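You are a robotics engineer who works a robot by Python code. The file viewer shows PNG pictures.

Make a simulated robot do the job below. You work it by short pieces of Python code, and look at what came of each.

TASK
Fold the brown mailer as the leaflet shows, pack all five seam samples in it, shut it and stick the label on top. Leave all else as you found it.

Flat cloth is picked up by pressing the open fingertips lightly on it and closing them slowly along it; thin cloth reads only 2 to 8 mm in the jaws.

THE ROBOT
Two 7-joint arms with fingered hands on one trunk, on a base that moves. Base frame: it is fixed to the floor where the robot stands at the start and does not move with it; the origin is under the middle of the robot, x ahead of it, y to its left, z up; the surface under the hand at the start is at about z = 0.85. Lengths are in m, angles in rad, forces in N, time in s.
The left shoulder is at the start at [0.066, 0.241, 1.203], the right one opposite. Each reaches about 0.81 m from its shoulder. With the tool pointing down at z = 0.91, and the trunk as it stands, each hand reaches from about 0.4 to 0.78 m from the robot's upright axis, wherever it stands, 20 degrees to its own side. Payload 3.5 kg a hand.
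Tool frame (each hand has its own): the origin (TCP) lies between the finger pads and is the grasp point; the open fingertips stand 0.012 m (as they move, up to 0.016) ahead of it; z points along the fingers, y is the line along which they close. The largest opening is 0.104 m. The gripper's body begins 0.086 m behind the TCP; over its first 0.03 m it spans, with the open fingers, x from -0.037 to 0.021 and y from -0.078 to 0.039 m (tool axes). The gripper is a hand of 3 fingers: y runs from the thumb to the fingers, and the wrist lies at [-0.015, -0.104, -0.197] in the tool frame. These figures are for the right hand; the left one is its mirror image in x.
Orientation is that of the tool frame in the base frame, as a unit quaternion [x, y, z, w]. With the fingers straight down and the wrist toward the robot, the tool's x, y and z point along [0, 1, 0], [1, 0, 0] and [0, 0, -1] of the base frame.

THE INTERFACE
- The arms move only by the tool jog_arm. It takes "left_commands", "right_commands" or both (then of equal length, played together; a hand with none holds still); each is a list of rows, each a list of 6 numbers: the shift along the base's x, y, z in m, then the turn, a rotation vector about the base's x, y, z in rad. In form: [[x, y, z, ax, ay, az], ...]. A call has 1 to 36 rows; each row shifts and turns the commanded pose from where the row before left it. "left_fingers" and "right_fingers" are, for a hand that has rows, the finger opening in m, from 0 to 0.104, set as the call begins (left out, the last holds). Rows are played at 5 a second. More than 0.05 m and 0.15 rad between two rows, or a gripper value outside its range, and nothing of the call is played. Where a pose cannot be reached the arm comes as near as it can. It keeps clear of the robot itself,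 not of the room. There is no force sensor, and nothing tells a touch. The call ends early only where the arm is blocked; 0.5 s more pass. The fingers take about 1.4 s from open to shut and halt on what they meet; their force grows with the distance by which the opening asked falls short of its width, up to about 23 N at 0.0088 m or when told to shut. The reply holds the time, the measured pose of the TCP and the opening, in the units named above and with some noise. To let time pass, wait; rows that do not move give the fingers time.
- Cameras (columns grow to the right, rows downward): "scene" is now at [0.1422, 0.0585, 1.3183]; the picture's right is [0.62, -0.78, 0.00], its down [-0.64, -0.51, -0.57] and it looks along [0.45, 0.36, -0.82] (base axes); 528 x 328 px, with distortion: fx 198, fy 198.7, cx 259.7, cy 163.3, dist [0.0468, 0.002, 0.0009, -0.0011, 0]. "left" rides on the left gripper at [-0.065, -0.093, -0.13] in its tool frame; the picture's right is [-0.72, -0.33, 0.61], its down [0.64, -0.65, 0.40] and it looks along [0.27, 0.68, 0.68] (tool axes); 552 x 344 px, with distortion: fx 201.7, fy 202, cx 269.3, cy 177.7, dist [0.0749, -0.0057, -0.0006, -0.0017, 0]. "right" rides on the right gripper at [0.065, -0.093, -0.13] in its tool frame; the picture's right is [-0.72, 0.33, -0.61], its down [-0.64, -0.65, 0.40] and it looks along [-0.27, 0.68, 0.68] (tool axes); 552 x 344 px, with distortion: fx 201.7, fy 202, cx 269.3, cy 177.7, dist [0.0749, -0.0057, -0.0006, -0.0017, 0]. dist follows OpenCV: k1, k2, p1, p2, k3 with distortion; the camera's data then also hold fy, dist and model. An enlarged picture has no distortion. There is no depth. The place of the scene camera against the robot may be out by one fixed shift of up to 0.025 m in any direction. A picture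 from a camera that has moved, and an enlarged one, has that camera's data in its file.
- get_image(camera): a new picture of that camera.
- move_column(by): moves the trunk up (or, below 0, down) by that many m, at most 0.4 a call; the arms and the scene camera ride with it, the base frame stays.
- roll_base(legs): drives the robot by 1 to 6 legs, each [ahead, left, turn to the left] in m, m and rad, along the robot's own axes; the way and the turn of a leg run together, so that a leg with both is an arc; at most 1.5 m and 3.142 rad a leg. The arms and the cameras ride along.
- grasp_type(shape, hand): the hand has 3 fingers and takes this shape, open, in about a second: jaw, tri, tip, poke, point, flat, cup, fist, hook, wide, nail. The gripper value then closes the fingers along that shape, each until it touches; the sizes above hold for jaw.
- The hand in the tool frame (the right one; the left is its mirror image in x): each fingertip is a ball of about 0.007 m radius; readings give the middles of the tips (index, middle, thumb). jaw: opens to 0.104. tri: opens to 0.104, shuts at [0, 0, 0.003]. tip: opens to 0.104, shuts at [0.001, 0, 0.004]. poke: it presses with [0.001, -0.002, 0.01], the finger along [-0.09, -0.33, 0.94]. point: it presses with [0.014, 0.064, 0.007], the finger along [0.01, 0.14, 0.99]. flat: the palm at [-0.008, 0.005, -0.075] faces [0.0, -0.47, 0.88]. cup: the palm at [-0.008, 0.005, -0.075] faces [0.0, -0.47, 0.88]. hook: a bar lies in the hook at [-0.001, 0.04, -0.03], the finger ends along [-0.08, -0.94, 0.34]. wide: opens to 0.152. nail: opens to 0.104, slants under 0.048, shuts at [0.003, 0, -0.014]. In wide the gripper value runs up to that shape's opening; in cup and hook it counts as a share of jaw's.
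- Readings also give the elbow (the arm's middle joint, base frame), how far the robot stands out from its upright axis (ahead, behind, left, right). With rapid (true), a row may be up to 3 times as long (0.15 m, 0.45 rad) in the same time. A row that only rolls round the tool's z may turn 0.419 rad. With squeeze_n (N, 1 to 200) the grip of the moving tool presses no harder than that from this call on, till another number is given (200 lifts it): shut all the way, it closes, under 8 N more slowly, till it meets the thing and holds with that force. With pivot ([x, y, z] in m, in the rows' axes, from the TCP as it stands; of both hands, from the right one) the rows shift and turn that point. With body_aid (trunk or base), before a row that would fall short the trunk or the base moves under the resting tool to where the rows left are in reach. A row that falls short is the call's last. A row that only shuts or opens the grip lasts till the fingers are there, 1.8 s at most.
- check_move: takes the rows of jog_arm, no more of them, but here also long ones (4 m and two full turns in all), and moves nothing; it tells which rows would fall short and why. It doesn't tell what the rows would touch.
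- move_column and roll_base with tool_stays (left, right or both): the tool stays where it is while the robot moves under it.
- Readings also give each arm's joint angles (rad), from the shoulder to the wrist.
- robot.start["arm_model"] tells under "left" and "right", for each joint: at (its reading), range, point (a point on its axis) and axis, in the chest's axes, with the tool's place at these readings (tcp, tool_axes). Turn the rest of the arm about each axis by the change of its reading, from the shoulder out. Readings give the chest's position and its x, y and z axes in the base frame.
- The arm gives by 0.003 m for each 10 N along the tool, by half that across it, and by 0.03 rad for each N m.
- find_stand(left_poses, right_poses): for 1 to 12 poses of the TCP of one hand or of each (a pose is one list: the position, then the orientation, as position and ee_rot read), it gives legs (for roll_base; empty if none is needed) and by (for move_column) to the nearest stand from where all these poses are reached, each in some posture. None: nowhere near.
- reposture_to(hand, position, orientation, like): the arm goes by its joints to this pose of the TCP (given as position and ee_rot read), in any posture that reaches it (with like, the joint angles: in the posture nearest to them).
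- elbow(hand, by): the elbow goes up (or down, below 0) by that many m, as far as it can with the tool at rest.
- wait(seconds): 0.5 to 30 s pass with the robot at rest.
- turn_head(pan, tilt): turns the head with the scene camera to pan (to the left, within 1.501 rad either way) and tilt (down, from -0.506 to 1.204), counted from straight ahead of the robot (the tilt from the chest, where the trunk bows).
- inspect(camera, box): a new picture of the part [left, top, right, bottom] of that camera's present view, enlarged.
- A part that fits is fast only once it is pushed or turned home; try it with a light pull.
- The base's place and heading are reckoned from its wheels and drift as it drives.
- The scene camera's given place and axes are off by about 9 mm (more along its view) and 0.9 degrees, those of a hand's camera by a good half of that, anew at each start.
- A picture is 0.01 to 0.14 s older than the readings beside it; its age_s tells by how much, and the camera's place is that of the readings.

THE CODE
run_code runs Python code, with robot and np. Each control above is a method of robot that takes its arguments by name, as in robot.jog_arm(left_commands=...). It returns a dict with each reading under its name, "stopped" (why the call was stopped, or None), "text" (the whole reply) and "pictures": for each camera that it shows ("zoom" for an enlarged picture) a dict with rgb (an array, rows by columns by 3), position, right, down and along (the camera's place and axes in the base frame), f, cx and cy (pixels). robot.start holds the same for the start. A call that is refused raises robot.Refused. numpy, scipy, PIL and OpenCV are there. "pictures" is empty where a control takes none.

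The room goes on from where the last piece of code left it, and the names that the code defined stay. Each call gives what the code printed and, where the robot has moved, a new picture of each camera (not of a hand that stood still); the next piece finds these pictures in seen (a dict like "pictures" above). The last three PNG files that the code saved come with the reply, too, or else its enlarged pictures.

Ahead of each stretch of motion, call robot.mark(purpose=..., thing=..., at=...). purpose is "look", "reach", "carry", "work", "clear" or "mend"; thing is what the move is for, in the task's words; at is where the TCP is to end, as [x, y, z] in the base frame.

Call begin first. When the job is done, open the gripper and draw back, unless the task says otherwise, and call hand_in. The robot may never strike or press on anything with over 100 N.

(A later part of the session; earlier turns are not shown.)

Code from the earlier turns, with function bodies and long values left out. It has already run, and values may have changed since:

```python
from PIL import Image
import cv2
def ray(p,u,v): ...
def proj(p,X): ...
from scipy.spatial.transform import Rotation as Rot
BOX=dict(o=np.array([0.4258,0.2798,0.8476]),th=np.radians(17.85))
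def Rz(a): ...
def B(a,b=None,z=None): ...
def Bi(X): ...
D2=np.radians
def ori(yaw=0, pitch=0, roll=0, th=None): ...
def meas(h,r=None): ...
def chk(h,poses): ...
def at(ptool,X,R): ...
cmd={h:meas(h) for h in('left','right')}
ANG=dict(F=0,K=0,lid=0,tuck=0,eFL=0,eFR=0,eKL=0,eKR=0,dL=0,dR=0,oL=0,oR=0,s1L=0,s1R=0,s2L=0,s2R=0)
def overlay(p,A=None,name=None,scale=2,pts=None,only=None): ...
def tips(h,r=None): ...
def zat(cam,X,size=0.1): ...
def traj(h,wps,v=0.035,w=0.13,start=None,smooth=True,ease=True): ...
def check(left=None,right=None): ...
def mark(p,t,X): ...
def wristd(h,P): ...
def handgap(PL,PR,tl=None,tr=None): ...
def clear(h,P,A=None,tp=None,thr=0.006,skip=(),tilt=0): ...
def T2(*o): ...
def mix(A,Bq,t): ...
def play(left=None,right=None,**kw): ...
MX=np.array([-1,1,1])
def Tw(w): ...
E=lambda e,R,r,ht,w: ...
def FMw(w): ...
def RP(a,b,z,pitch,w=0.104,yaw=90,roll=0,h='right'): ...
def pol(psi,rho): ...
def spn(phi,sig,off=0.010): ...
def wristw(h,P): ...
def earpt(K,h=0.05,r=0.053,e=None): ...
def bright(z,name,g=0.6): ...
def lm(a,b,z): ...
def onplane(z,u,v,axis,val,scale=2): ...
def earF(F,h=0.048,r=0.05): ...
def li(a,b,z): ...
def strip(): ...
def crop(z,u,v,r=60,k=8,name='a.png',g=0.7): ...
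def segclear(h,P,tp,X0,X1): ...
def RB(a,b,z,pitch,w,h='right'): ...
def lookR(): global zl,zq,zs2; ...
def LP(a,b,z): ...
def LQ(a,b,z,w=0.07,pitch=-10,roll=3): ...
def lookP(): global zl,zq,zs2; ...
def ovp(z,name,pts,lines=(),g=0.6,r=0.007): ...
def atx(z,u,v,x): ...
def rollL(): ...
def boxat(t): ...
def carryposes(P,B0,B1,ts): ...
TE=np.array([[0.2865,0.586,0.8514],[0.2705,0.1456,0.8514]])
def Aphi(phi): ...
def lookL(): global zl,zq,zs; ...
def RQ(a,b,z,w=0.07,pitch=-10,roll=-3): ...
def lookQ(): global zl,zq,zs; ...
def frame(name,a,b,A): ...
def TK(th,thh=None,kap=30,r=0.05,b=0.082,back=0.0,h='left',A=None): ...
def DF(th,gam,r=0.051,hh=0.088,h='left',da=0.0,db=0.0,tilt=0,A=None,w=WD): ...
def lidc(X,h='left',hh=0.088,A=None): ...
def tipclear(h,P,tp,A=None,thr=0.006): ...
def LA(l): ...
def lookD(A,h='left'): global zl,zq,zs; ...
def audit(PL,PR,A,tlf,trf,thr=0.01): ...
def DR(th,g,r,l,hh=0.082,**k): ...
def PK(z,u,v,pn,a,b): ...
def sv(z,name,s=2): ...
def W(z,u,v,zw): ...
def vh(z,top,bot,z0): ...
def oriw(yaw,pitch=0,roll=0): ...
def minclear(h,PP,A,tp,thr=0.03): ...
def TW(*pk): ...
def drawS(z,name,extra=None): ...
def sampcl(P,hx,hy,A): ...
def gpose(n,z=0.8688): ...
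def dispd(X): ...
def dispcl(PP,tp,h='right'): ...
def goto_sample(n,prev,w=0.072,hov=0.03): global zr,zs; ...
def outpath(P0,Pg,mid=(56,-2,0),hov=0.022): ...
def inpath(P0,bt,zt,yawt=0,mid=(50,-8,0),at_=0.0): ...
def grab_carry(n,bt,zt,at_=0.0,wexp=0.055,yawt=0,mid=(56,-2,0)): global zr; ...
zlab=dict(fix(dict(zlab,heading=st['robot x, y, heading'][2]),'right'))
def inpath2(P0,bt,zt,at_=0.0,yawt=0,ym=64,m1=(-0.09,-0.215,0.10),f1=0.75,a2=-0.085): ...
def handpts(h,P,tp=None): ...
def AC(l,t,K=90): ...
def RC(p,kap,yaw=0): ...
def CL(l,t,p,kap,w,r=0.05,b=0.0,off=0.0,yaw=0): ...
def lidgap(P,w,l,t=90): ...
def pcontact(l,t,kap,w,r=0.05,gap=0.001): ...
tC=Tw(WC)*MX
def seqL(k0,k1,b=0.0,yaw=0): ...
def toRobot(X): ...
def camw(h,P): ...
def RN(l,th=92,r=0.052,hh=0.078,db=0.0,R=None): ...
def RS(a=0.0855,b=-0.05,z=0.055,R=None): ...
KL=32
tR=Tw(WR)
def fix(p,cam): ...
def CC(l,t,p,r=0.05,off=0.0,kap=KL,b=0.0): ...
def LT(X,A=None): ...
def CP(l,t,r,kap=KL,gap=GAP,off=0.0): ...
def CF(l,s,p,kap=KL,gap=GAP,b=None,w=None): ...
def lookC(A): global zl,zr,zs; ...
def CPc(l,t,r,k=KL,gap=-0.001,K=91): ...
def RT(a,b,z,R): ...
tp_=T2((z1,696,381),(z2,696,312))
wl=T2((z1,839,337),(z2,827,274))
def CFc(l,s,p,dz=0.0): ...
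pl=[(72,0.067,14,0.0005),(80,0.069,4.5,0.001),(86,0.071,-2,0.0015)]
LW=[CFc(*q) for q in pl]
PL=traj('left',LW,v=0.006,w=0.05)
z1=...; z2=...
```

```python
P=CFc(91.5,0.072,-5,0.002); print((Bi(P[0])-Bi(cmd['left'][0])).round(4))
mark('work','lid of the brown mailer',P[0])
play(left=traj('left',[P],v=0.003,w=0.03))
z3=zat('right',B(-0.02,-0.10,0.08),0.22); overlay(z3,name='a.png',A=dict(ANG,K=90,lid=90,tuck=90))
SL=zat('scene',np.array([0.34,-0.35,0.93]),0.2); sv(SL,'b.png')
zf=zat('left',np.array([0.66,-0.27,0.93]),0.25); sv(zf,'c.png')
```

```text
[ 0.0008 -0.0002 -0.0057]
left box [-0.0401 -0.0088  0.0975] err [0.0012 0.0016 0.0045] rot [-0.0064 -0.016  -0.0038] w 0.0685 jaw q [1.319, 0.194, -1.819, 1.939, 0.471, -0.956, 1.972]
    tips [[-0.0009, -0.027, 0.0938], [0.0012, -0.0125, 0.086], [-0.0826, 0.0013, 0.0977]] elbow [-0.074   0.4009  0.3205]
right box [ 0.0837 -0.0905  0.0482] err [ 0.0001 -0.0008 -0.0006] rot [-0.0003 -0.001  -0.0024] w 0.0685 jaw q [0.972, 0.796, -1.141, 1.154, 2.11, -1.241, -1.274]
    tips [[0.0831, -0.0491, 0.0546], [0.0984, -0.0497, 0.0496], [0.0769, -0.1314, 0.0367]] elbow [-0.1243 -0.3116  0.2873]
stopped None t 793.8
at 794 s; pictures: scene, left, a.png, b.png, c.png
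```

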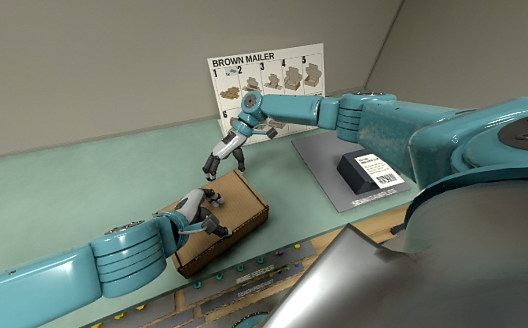

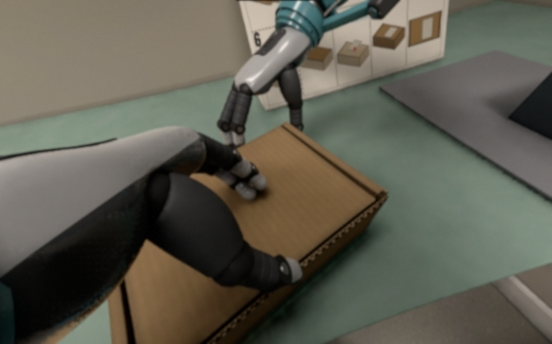

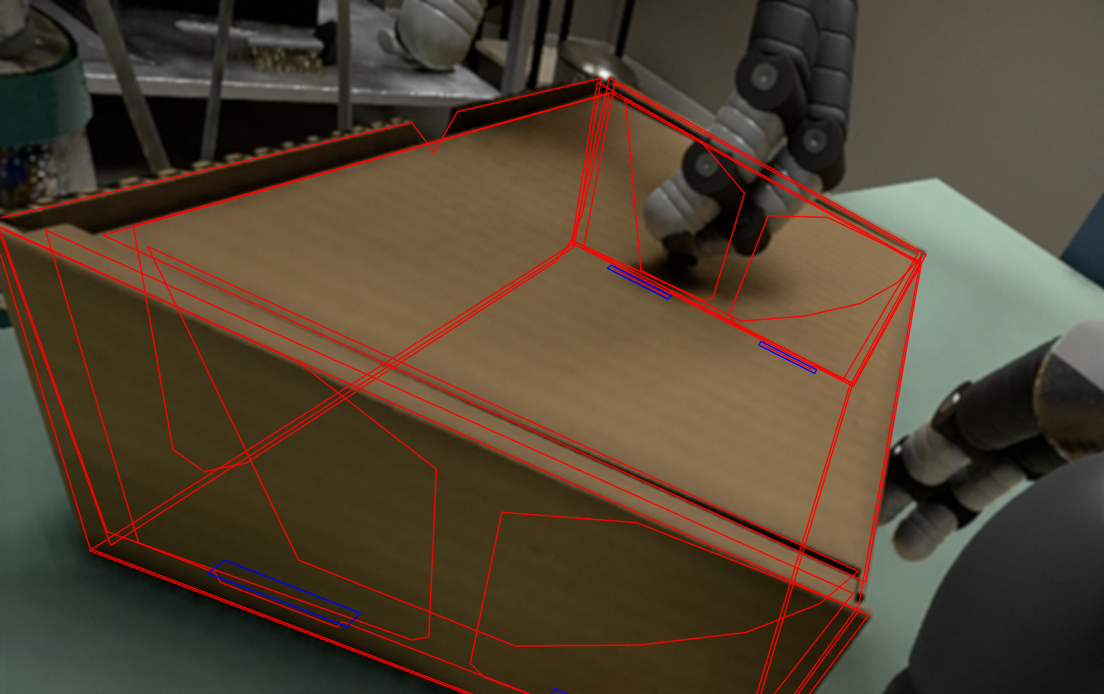

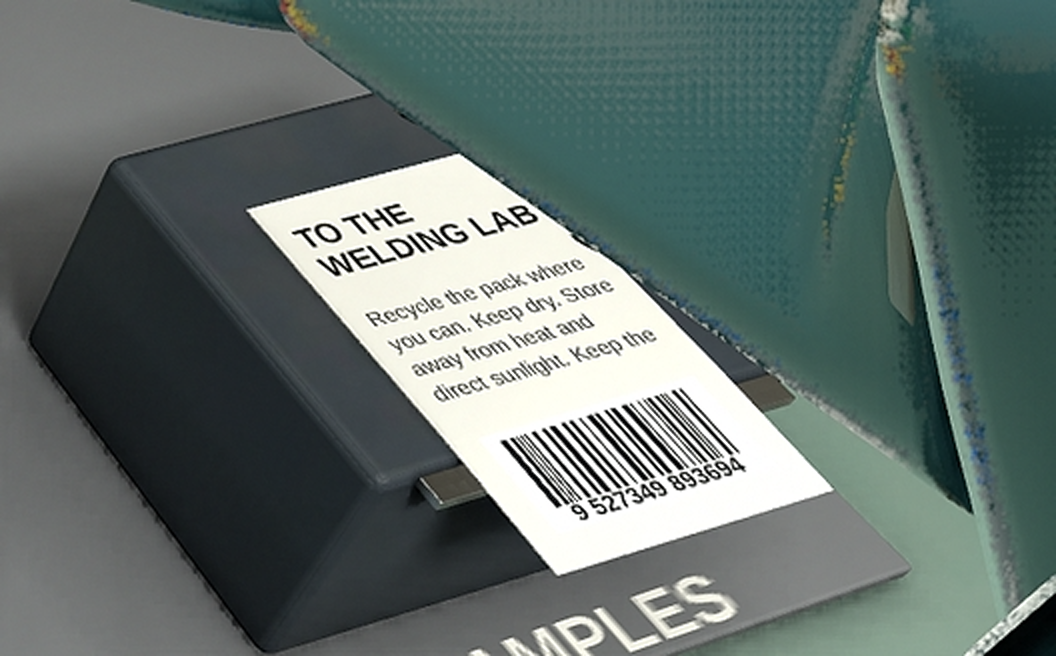

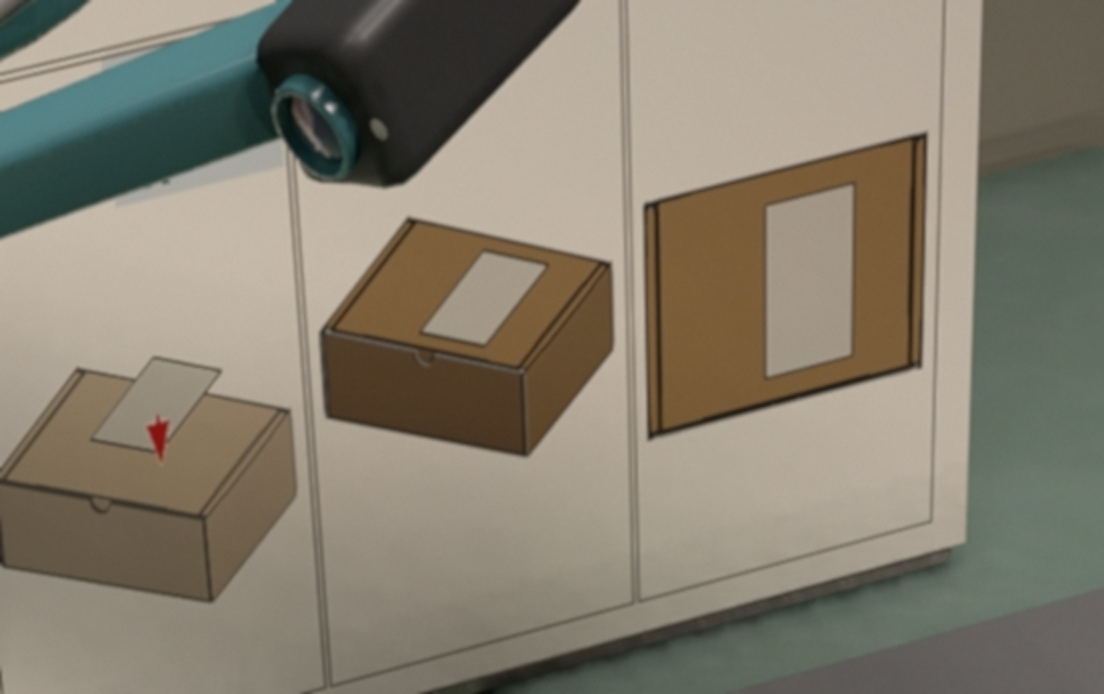

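```python
Hm=cv2.getPerspectiveTransform(np.float32([[646,204],[926,134],[921,366],[650,438]]),np.float32([[0.079,0.12],[0.079,-0.12],[-0.079,-0.12],[-0.079,0.12]]))
print('label on leaflet (a,b)',cv2.perspectiveTransform(np.float32([[[765,207],[855,182],[853,356],[766,379]]]),Hm)[0].round(3).tolist())
# label height from the peel plate's corner, seen by the head and by the right hand
print('plate corner',TW((SL,441,503),(zlab,305,372)),TW((SL,419,478),(zlab,298,285)))
for zz in (0.929,0.932):
    print(zz,[W(SL,u,v,zz).round(4).tolist() for u,v in [(246,208),(556,576),(834,491)]],'edge by R cam',[W(zlab,u,v,zz).round(4).tolist() for u,v in [(357,150),(414,690)]])
LABP=np.array([W(SL,u,v,0.931) for u,v in [(246,208),(556,576),(834,491)]]); eL=LABP[0]-LABP[1]; print('L',np.linalg.norm(eL),'W',np.linalg.norm(LABP[2]-LABP[1]),'yaw',np.degrees(np.arctan2(eL[1],eL[0])))
```

```text
label on leaflet (a,b) [[0.05700000002980232, 0.01899999938905239], [0.05900000035762787, -0.05900000035762787], [-0.05900000035762787, -0.05900000035762787], [-0.05900000035762787, 0.017999999225139618]]
plate corner (array([ 0.3084, -0.2913,  0.9316]), [0.0001, 0.0001]) (array([ 0.3158, -0.2911,  0.9319]), [0.0, 0.0])
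0.929 [[0.3999, -0.3119, 0.929], [0.2843, -0.3036, 0.929], [0.2792, -0.3805, 0.929]] edge by R cam [[0.3369, -0.3125, 0.929], [0.2879, -0.3077, 0.929]]
0.932 [[0.3981, -0.309, 0.932], [0.2833, -0.3008, 0.932], [0.2782, -0.3772, 0.932]] edge by R cam [[0.3342, -0.3063, 0.932], [0.2871, -0.3017, 0.932]]
L 0.11535614091951527 W 0.07678086480584333 yaw -4.1057751896750645
at 794 s; pictures: none, as the robot has not moved
```

```python
ZL=0.9328; yawL=D2(-4.0); EL=np.array([0.2805,-0.3385,ZL]); LLEN=0.1152; LWID=0.0767
def RLab(psi,opt):
    # hand in the label's frame (x along the label, z up)
    z=np.array([np.cos(D2(psi)),np.sin(D2(psi)),0]); y=np.array([0,0,1.0 if opt=='A' else -1.0]); return np.stack([np.cross(y,z),y,z],1)
def labpose(E,Rl,psi,opt,din=0.009,dv=0.0):
    R=Rl@RLab(psi,opt); return at(np.array([0,0,0.0035]),E+Rl@np.array([din,dv,0]),R)
def Rplace(tilt): return Rz(BOX['th'])@Rot.from_rotvec([0,D2(tilt),0]).as_matrix()
def Eplace(tilt,ztop=0.082,ac=0.0,bc=-0.02,up=0.0):
    F=B(ac+LLEN/2,bc,ztop+up); return F-Rplace(tilt)@np.array([LLEN,0,0])
def q7(P): return [float(v) for v in np.r_[P[0],Rot.from_matrix(P[1]).as_quat()]]
for opt in 'AB':
    for psi in (-45,-20,0,25,50):
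        Pp=labpose(EL,Rz(yawL),psi,opt); Pq=labpose(Eplace(17),Rplace(17),psi,opt)
        r=robot.find_stand(right_poses=[q7(Pp),q7(Pq)])
        print(opt,psi,round(wristd('right',Pp),2),round(wristd('right',Pq),2),toRobot(wristw('right',Pp)),toRobot(wristw('right',Pq)),r.get('legs'),r.get('by'))
```

```text
A -45 0.46 0.45 [ 0.046 -0.369  0.829] [ 0.17  -0.009  0.91 ] [] 0.0
A -20 0.49 0.39 [-0.022 -0.423  0.829] [ 0.126 -0.083  0.922] [[0.0, -0.075, 0.0]] 0.0
A 0 0.52 0.37 [-0.056 -0.484  0.829] [ 0.115 -0.152  0.924] [[-0.075, 0.0, 0.0]] -0.1
A 25 0.57 0.37 [-0.066 -0.571  0.829] [ 0.133 -0.237  0.916] [[-0.075, -0.075, 0.0]] -0.1
A 50 0.61 0.4 [-0.038 -0.653  0.829] [ 0.184 -0.305  0.899] [[-0.15, -0.075, 0.0]] -0.2
B -45 0.27 0.36 [ 0.074 -0.358  1.037] [0.253 0.006 1.102] [[0.075, 0.0, 0.0]] 0.1
B -20 0.29 0.28 [-0.002 -0.401  1.037] [ 0.198 -0.06   1.117] [] 0.1
B 0 0.34 0.23 [-0.044 -0.457  1.037] [ 0.177 -0.126  1.123] [] 0.1
B 25 0.4 0.21 [-0.067 -0.541  1.037] [ 0.183 -0.213  1.119] [] 0.1
B 50 0.47 0.25 [-0.052 -0.626  1.037] [ 0.224 -0.289  1.105] [] 0.0
at 794 s; pictures: scene
```

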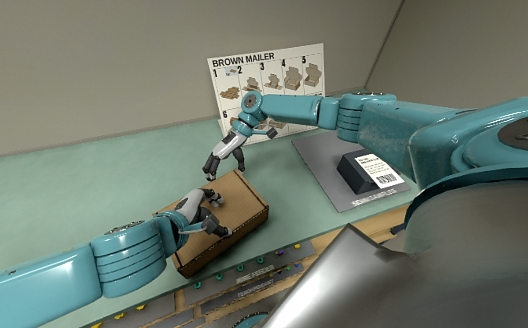

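```python
def benchcl(h,P,tp):
    best=(9,)
    for l,X,r in handpts(h,P,tp):
        if l=='cam' and r>0.02: r=0.032
        xe=TE[0,0]+(X[1]-TE[0,1])*(TE[1,0]-TE[0,0])/(TE[1,1]-TE[0,1]); dz=X[2]-0.8514; d=(np.hypot(max(xe-X[0],0),max(dz,0)) if X[0]<xe else dz)-r
        if d<best[0]: best=(round(float(d),3),l)
    return best
def Ry(t): return Rot.from_rotvec([0,D2(t),0]).as_matrix()
t0=Tw(0.02); print(TE)
for tilt in (0,12,20):
    for psi in (-40,-30,-20,-10,0):
        Pp=labpose(EL,Rz(yawL)@Ry(tilt),psi,'A',din=0.01); Pq=labpose(Eplace(20),Rplace(20),psi,'A',din=0.01)
        r=robot.find_stand(right_poses=[q7(Pp),q7(Pq)]); r1=robot.find_stand(right_poses=[q7(Pp)])
        print(tilt,psi,benchcl('right',Pp,t0),benchcl('right',Pq,t0),clear('right',Pq,AC(90,90),t0,0.008),r.get('legs'),r.get('by'),'| pick only',r1.get('legs'),r1.get('by'))
```

```text
[[0.2865 0.586  0.8514]
 [0.2705 0.1456 0.8514]]
0 -40 (-0.01, 'cam') (0.036, 'cam') {} [] 0.0 | pick only [] 0.0
0 -30 (0.015, 'cam') (0.054, 'cam') {} [] 0.0 | pick only [] -0.1
0 -20 (0.036, 'cam') (0.07, 'cam') {} [[0.0, -0.075, 0.0]] 0.0 | pick only [] -0.1
0 -10 (0.042, 'thumb') (0.081, 'cam') {} [[-0.075, -0.075, 0.0]] 0.0 | pick only [] -0.1
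0 0 (0.042, 'thumb') (0.088, 'thumb') {} [[-0.075, 0.0, 0.0]] -0.1 | pick only [] -0.1
12 -40 (0.01, 'cam') (0.036, 'cam') {} [] 0.0 | pick only [] 0.0
12 -30 (0.034, 'cam') (0.054, 'cam') {} [] 0.0 | pick only [] 0.0
12 -20 (0.045, 'thumb') (0.07, 'cam') {} [] 0.0 | pick only [] 0.0
12 -10 (0.046, 'thumb') (0.081, 'cam') {} [] 0.0 | pick only [] 0.0
12 0 (0.046, 'thumb') (0.088, 'thumb') {} [[0.0, -0.075, 0.0]] 0.0 | pick only [] -0.1
20 -40 (0.022, 'cam') (0.036, 'cam') {} [] 0.0 | pick only [] 0.0
20 -30 (0.046, 'cam') (0.054, 'cam') {} [] 0.0 | pick only [] 0.0
20 -20 (0.048, 'thumb') (0.07, 'cam') {} [] 0.0 | pick only [] 0.0
20 -10 (0.048, 'thumb') (0.081, 'cam') {} [] 0.0 | pick only [] 0.0
20 0 (0.048, 'thumb') (0.088, 'thumb') {} [] 0.0 | pick only [] 0.0
at 794 s; pictures: scene
```

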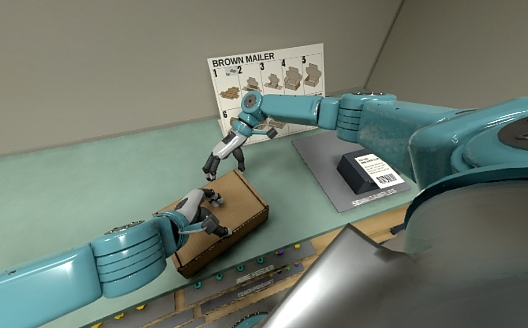

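```python
cR=cmd['right']
def labpath(tilt,psi):
    Pp=labpose(EL,Rz(yawL)@Ry(tilt),psi,'A',din=0.0095); pre=(Pp[0]-Rz(yawL)@np.array([0.04,0,-0.004]),Pp[1])
    w1=(B(0.105,-0.17,0.085),ori(75,14,10))
    w2=(np.array([0.46,-0.19,0.975]),oriw(28,22,0))
    w3=(np.array([0.30,-0.235,0.975]),oriw(-8,50,0))
    w4=(np.array([0.235,-0.29,0.955]),mix(w3,pre,0.75)[1])
    return [w1,w2,w3,w4,pre],Pp
def coarse(PP,n=36):
    idx=np.unique(np.round(np.linspace(0,len(PP)-1,min(n,len(PP)))).astype(int)); return [PP[i] for i in idx]
for tilt,psi in [(15,-15),(15,-25),(20,-10),(20,0)]:
    wp,Pp=labpath(tilt,psi); PR=traj('right',wp,v=[0.025,0.04,0.04,0.03,0.02],w=0.14)
    up=(Pp[0]+[-0.01,0,0.06],Pp[1]); Pq=labpose(Eplace(20),Rplace(20),psi,'A',din=0.0095); mid=(np.array([0.29,-0.12,1.0]),mix(Pp,Pq,0.6)[1])
    P2=traj('right',[Pp,up,mid],v=0.045,w=0.14,start=PR[-1])
    print(tilt,psi,len(PR),min(round(wristd('right',P),3) for P in PR),min(benchcl('right',P,t0) for P in PR[3:]),dispcl(PR,Tw(0.03)),chk('right',PR)[:230],'||',chk('right',coarse(PR+P2))[:230])
```

```text
15 -15 24 0.28 (0.057, 'thumb') (0.043, 'tip', 23) every row is in reach || every row is in reach
15 -25 24 0.28 (0.056, 'thumb') (0.042, 'tip', 23) every row is in reach || every row is in reach
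20 -10 24 0.28 (0.059, 'thumb') (0.042, 'tip', 23) every row is in reach || every row is in reach
20 0 24 0.28 (0.059, 'thumb') (0.043, 'tip', 23) every row is in reach || every row is in reach
at 794 s; pictures: scene
```

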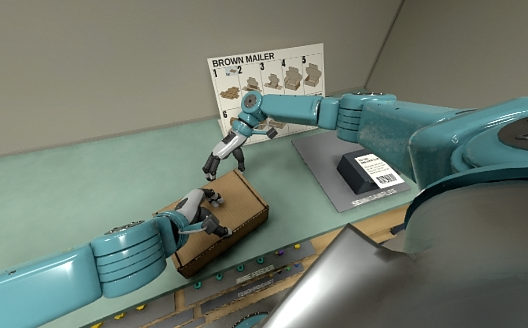

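```python
TILT,PSI=15,-12
wp,Pp=labpath(TILT,PSI); PR=traj('right',wp,v=[0.022,0.04,0.04,0.03,0.02],w=0.135)
cL=cmd['left']; Lup=(cL[0]+[0,0,0.016],cL[1]); PL=[cL]*(len(PR)-3)+traj('left',[Lup],v=0.004)
print(minclear('right',PR[1:8],AC(90,90),Tw(0.03)),len(PR),len(PL))
if check(left=PL,right=PR):
    mark('reach','label',Pp[0])
    play(left=PL,right=PR,rf=0.032)
    z1=zat('left',B(-0.02,-0.05,0.08),0.3); overlay(z1,name='a.png',A=dict(ANG,K=90,lid=90,tuck=90),only=('lid','F','oR','oL','K'))
    z2=zat('scene',B(-0.0,-0.0,0.08),0.38); bright(z2,'b.png',0.7)
    z3=zat('right',EL+[0.01,0,0],0.14); sv(z3,'c.png')
```

```text
(0.013, 'tip0/K', 0) 25 27
left: every row is in reach
right: every row is in reach
left box [-0.0427 -0.0091  0.1101] err [-0.0014  0.0013  0.0011] rot [-0.0017 -0.0038 -0.0046] w 0.0692 jaw q [1.347, 0.194, -1.796, 1.969, 0.518, -0.983, 1.965]
    tips [[-0.0035, -0.0273, 0.1058], [-0.0014, -0.0131, 0.0966], [-0.0851, 0.001, 0.1109]] elbow [-0.0697  0.4017  0.3273]
right box [-0.2597 -0.4163  0.0832] err [ 0.0007 -0.0009 -0.0006] rot [ 0.0023  0.0039 -0.0052] w 0.0333 jaw q [-0.946, 0.04, 0.581, 1.562, 0.463, 1.203, 0.168]
    tips [[-0.2478, -0.415, 0.1041], [-0.257, -0.4295, 0.1054], [-0.2633, -0.4146, 0.0596]] elbow [-0.5625 -0.1716  0.2452]
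stopped None t 800.6
at 801 s; pictures: scene, right, left, a.png, b.png, c.png
```

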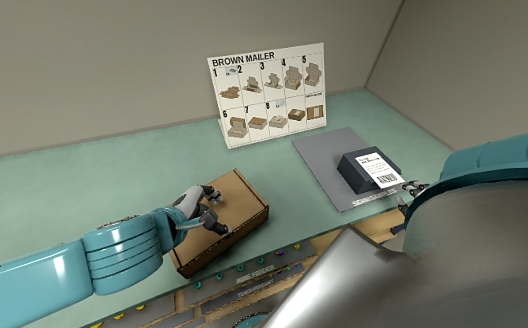

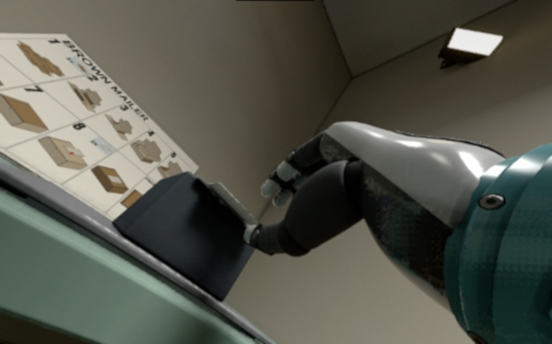

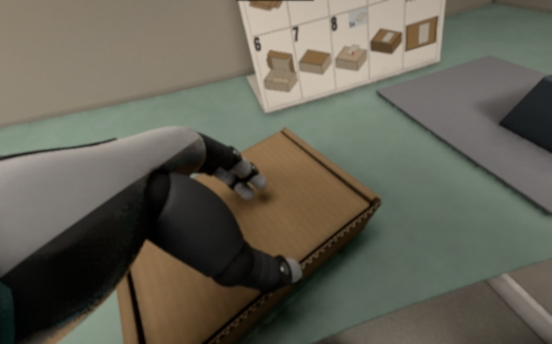

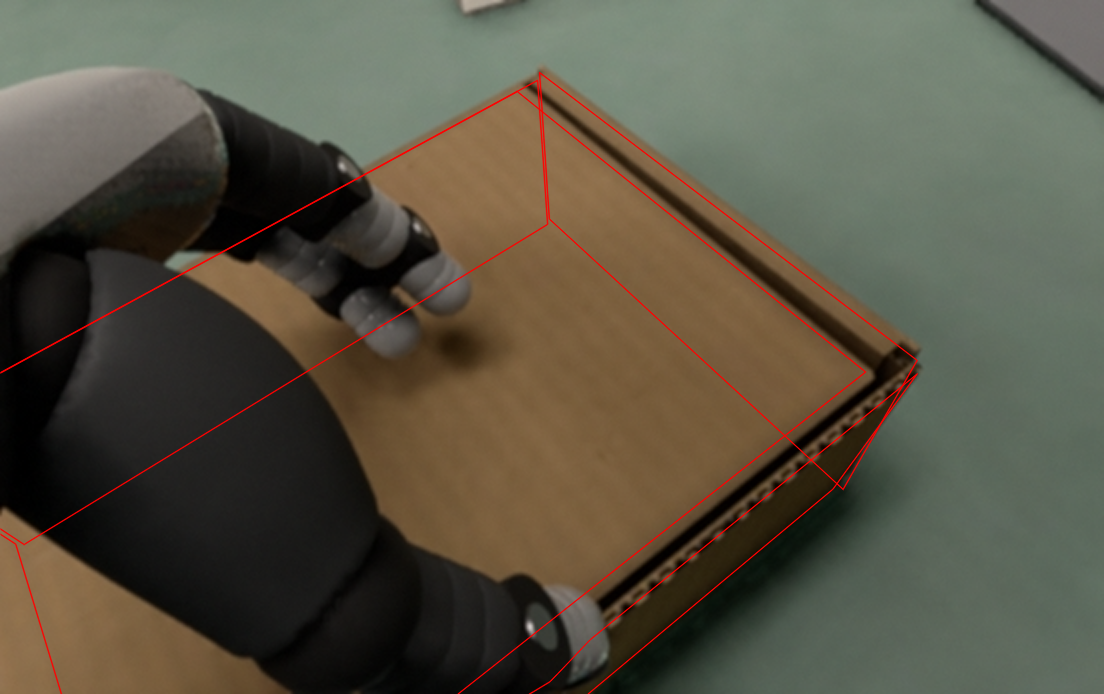

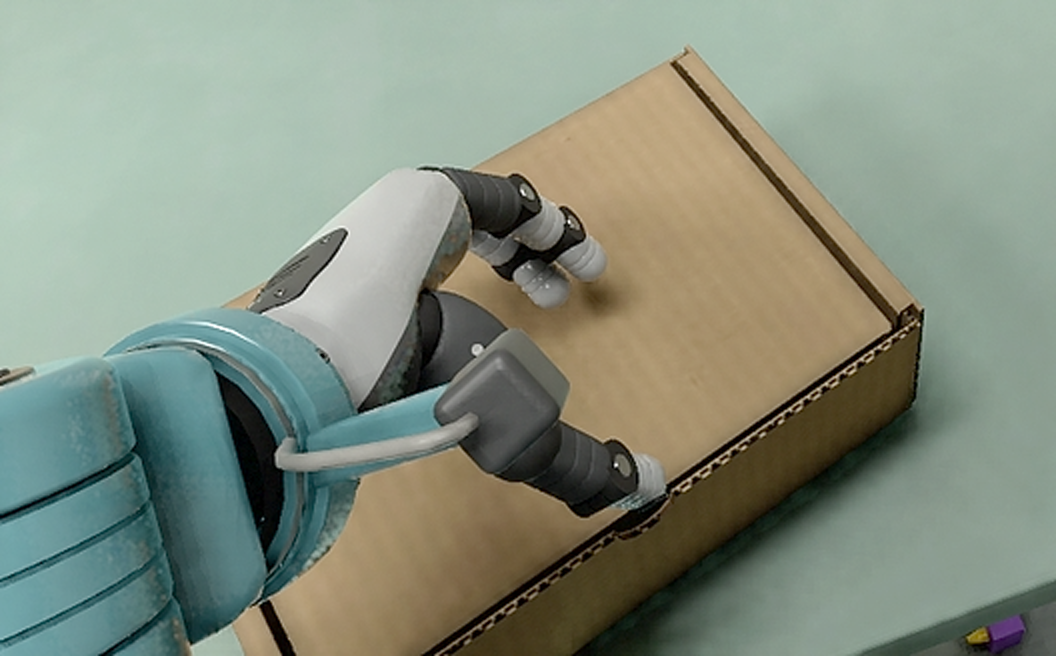

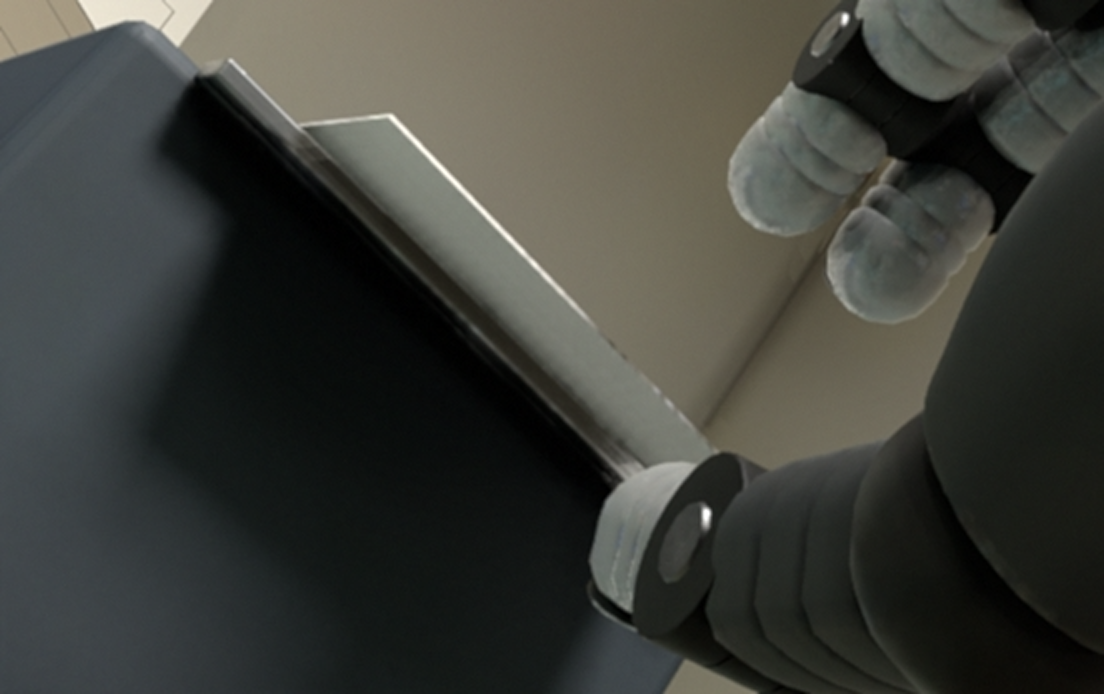

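```python
SL=zat('scene',np.array([0.32,-0.35,0.93]),0.2); 
im=np.ascontiguousarray(cv2.resize(SL['rgb'],None,fx=2,fy=2,interpolation=cv2.INTER_CUBIC))
for X in tips('right'):
    uv=(proj(SL,X)[0]+.5)*2-.5; cv2.circle(im,tuple(np.round(uv).astype(int)),int(SL['f']*2*0.007/np.linalg.norm(X-SL['position'])),(0,255,255),1,cv2.LINE_AA)
Image.fromarray(im).save('a.png')
print(onplane is not None, tips('right').round(4))
for x in (0.2825,0.2835,0.2845):
    o,d=ray(z3,(391+.5)/2-.5,(116+.5)/2-.5); print((o+d*(x-o[0])/d[0]).round(4))
o,d=ray(z3,(231+.5)/2-.5,(61+.5)/2-.5); print('plate',(o+d*(0.3084-o[0])/d[0]).round(4))
```

```text
True [[ 0.2585 -0.3317  0.9555]
 [ 0.2535 -0.3482  0.9568]
 [ 0.2434 -0.3355  0.911 ]]
[ 0.2825 -0.2985  0.935 ]
[ 0.2835 -0.2989  0.9354]
[ 0.2845 -0.2993  0.9358]
plate [ 0.3084 -0.2887  0.9349]
at 801 s; pictures: a.png
```

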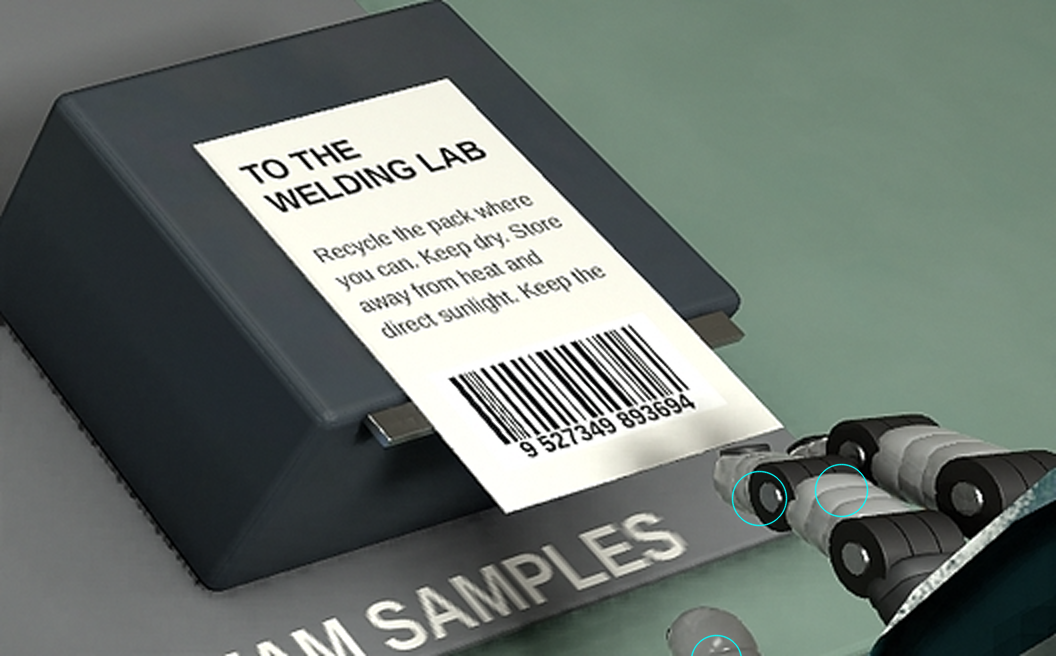

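```python
print('corner R+scene',TW((z3,391,116),(SL,506,514)))
print('plate R+R',TW((z3,231,61),(zlab,305,372)),'plate R+scene',TW((z3,231,61),(SL,388,441)))
# label's left edge line from the earlier hand view, cut with the corner ray
o1,d1=ray(zlab,(357+.5)/2-.5,(150+.5)/2-.5); _,d2=ray(zlab,(414+.5)/2-.5,(690+.5)/2-.5); n=np.cross(d1,d2)
o,d=ray(z3,(391+.5)/2-.5,(116+.5)/2-.5); t=((o1-o)@n)/(d@n); print('corner R+R',(o+t*d).round(4), 'cond',abs(d@n)/np.linalg.norm(n))
```

```text
corner R+scene (array([ 0.2822, -0.2983,  0.9348]), [0.0001, 0.0001])
plate R+R (array([ 0.307 , -0.288 ,  0.9339]), [0.0006, 0.0006]) plate R+scene (array([ 0.3073, -0.2883,  0.9345]), [0.0001, 0.0001])
corner R+R [ 0.2793 -0.2973  0.9338] cond 0.4175215291686264
at 801 s; pictures: none, as the robot has not moved
```

```python
EL=np.array([0.2783,-0.3362,0.9345])
Pp=labpose(EL,Rz(yawL)@Ry(TILT),PSI,'A',din=0.0); Pp=(Pp[0]+Rz(yawL)@np.array([0.0105,0,0]),Pp[1])
print(dispcl([Pp],Tw(0.032)),((Pp[1]@Tw(0.032).T).T+Pp[0]).round(4))
mark('reach','label',Pp[0])
play(right=traj('right',[Pp],v=0.011))
z3=zat('right',EL+[0.01,0,0],0.11); overlay(z3,name='a.png',pts=tips('right'),only=())
SL=zat('scene',np.array([0.30,-0.34,0.93]),0.2); overlay(SL,name='b.png',pts=tips('right'),only=())
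print(((tips('right')-EL)@Rz(yawL)).round(4))
```

```text
(0.013, 'tip', 0) [[ 0.2968 -0.3317  0.9563]
 [ 0.2922 -0.3481  0.9572]
 [ 0.2818 -0.3362  0.9121]]
left box [-0.0427 -0.009   0.1101] err [-0.0014  0.0014  0.0011] rot [-0.0017 -0.0038 -0.0046] w 0.0692 jaw q [1.347, 0.194, -1.796, 1.969, 0.518, -0.983, 1.965]
    tips [[-0.0035, -0.0272, 0.1058], [-0.0014, -0.013, 0.0966], [-0.0851, 0.0011, 0.1109]] elbow [-0.0697  0.4017  0.3273]
right box [-0.2223 -0.4268  0.0831] err [ 0.0006 -0.0005 -0.0009] rot [ 0.0023  0.0039 -0.0052] w 0.0333 jaw q [-0.881, 0.075, 0.59, 1.588, 0.471, 1.107, 0.129]
    tips [[-0.2104, -0.4255, 0.104], [-0.2196, -0.44, 0.1053], [-0.226, -0.4251, 0.0595]] elbow [-0.5494 -0.1822  0.2286]
stopped None t 802.1
[[ 0.0187  0.0056  0.0209]
 [ 0.0148 -0.0111  0.0222]
 [ 0.0039  0.0008 -0.0236]]
at 802 s; pictures: scene, right, a.png, b.png
```

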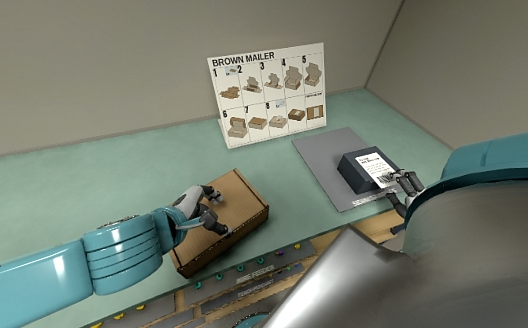

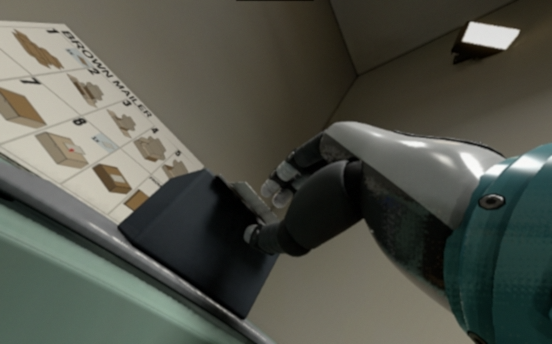

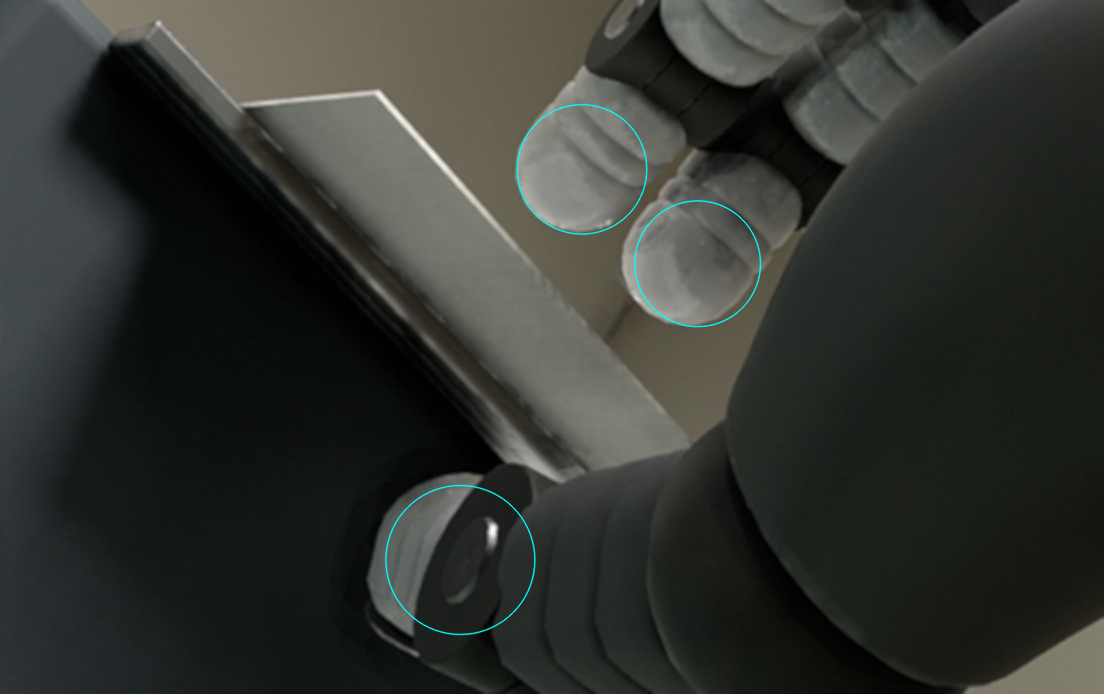

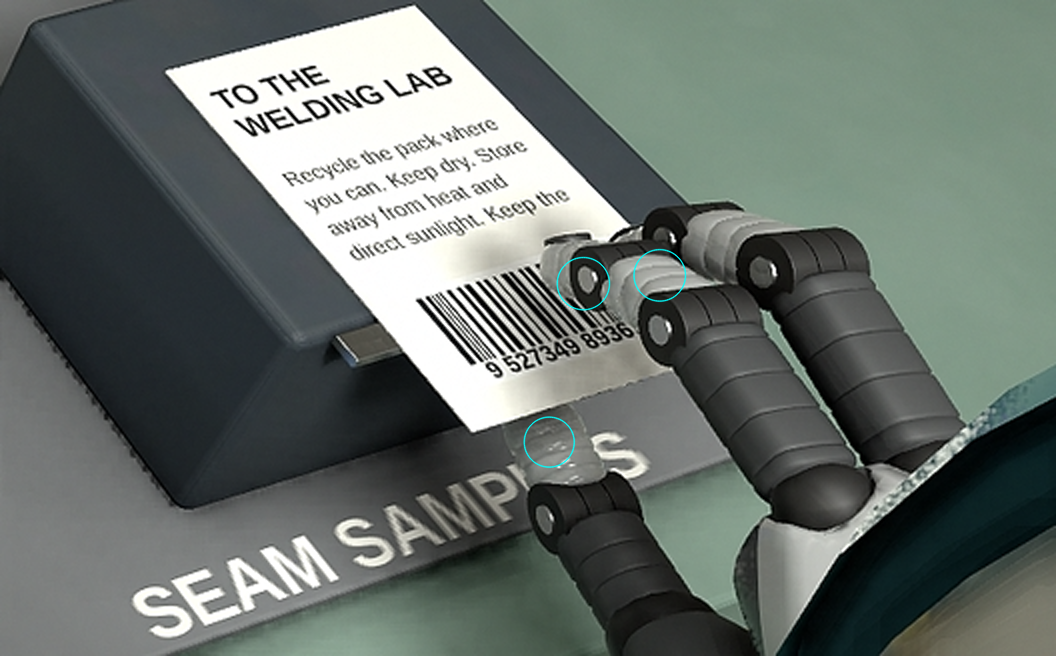

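```python
Pc=(Pp[0]+[0.0005,0,0.0015],Pp[1])
mark('reach','label',Pc[0])
play(right=[Pc]*5,rf=0.0,squeeze_n=16)
z3=zat('right',EL+[0.01,0,0],0.13); overlay(z3,name='a.png',pts=tips('right'),only=())
SL=zat('scene',np.array([0.32,-0.34,0.93]),0.2); sv(SL,'b.png')
print(((tips('right')-EL)@Rz(yawL)).round(4))
```

```text
left box [-0.0428 -0.009   0.1101] err [-0.0015  0.0014  0.0011] rot [-0.0017 -0.0038 -0.0046] w 0.0692 jaw q [1.347, 0.194, -1.796, 1.969, 0.518, -0.983, 1.965]
    tips [[-0.0036, -0.0272, 0.1058], [-0.0015, -0.013, 0.0966], [-0.0852, 0.0011, 0.1109]] elbow [-0.0697  0.4017  0.3273]
right box [-0.2215 -0.4264  0.0841] err [ 0.0009  0.     -0.0014] rot [ 0.0026  0.0041 -0.0035] w 0.0001 jaw q [-0.885, 0.073, 0.592, 1.597, 0.473, 1.103, 0.129]
    tips [[-0.2128, -0.4242, 0.0881], [-0.2223, -0.4387, 0.088], [-0.2218, -0.4264, 0.0732]] elbow [-0.5542 -0.184   0.2292]
stopped None t 803.7
[[ 0.016   0.006   0.005 ]
 [ 0.0118 -0.0108  0.0049]
 [ 0.0083  0.001  -0.0099]]
at 804 s; pictures: scene, right, a.png, b.png
```

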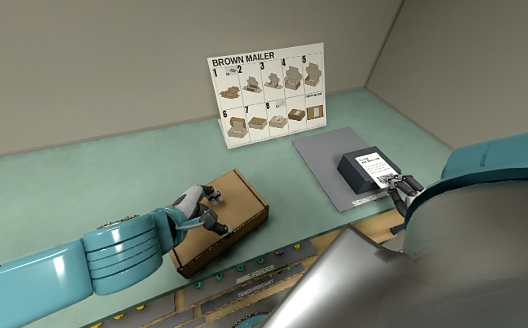

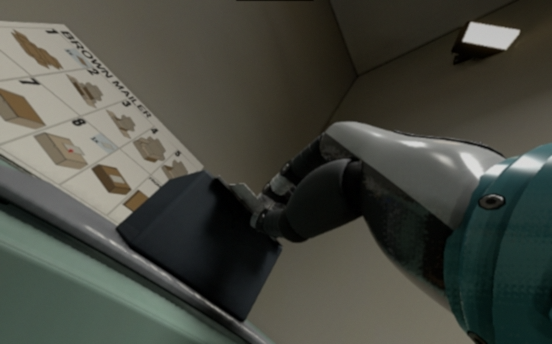

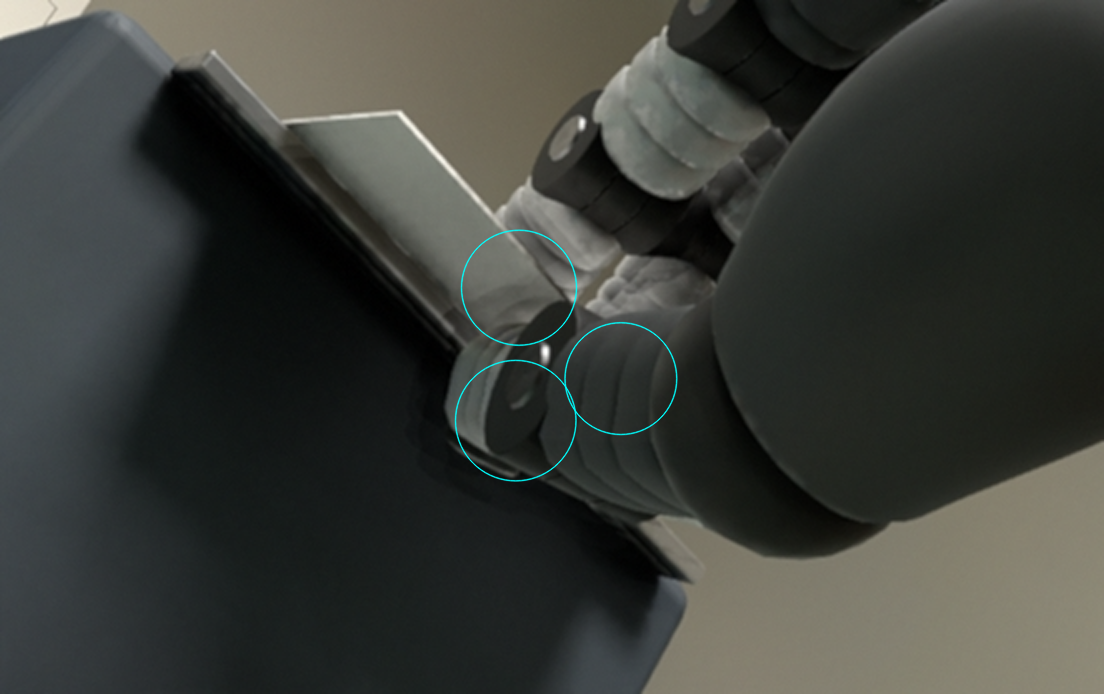

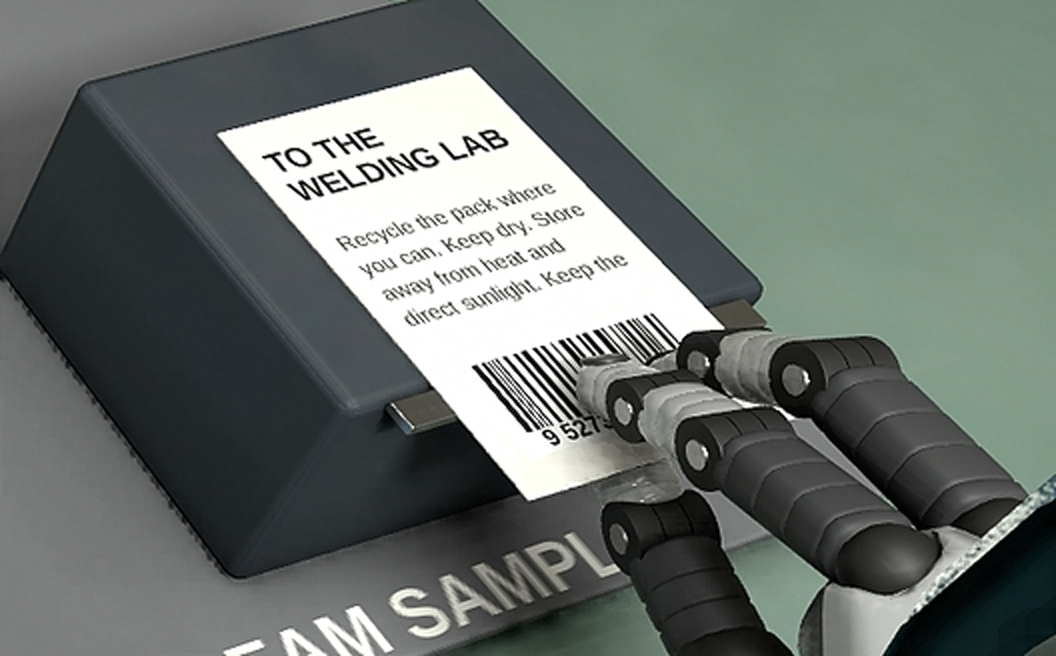

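```python
WP=0.045; tP=Tw(WP)*MX; RLp=ori(-88,0,0)
LR=(B(0.043,0.078,0.135),RLp); cL=cmd['left']
PL=traj('left',[(B(-0.025,0.02,0.128),mix(cL,LR,0.25)[1]),LR],v=0.025,w=0.13)
cR=cmd['right']; Up=(cR[0]+Rz(yawL)@np.array([-0.004,0,0.052]),cR[1])
PR=traj('right',[(cR[0]+[0.0005,0,0.014],cR[1]),Up],v=[0.004,0.008]); print(len(PL),len(PR),minclear('left',PL,AC(91,90),Tw(0.06)*MX))
if check(left=PL,right=PR):
    mark('carry','label',Up[0])
    play(left=PL,right=PR,lf=WP)
    z3=zat('right',meas('right')[0]+[0.05,0,-0.015],0.25); sv(z3,'a.png')
    SL=zat('scene',np.array([0.33,-0.34,0.96]),0.26); sv(SL,'b.png')
    z1=zat('left',B(0.0,-0.02,0.08),0.3); overlay(z1,name='c.png',A=dict(ANG,K=90,lid=90,tuck=90),only=('lid','F','oR','oL','K'))
```

```text
12 10 (0.018, 'tip1/lid', 0)
left: every row is in reach
right: every row is in reach
left box [0.0424 0.0783 0.137 ] err [-0.0006  0.0003  0.002 ] rot [ 0.0022  0.0018 -0.0049] w 0.0447 jaw q [1.676, 0.257, -1.908, 1.566, 1.915, -0.644, -0.504]
    tips [[0.0379, 0.0494, 0.1323], [0.0543, 0.0481, 0.1336], [0.0418, 0.1089, 0.1346]] elbow [-0.0595  0.4219  0.4244]
right box [-0.2259 -0.4264  0.1363] err [ 0.0002 -0.0013 -0.0012] rot [ 0.0031  0.006  -0.0055] w 0.0001 jaw q [-0.997, 0.035, 0.648, 1.806, 0.515, 0.995, 0.122]
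    tips [[-0.2194, -0.424, 0.1369], [-0.228, -0.439, 0.1386], [-0.2252, -0.4273, 0.1292]] elbow [-0.5732 -0.1736  0.2601]
stopped None t 806.6
at 807 s; pictures: scene, right, left, a.png, b.png, c.png
```

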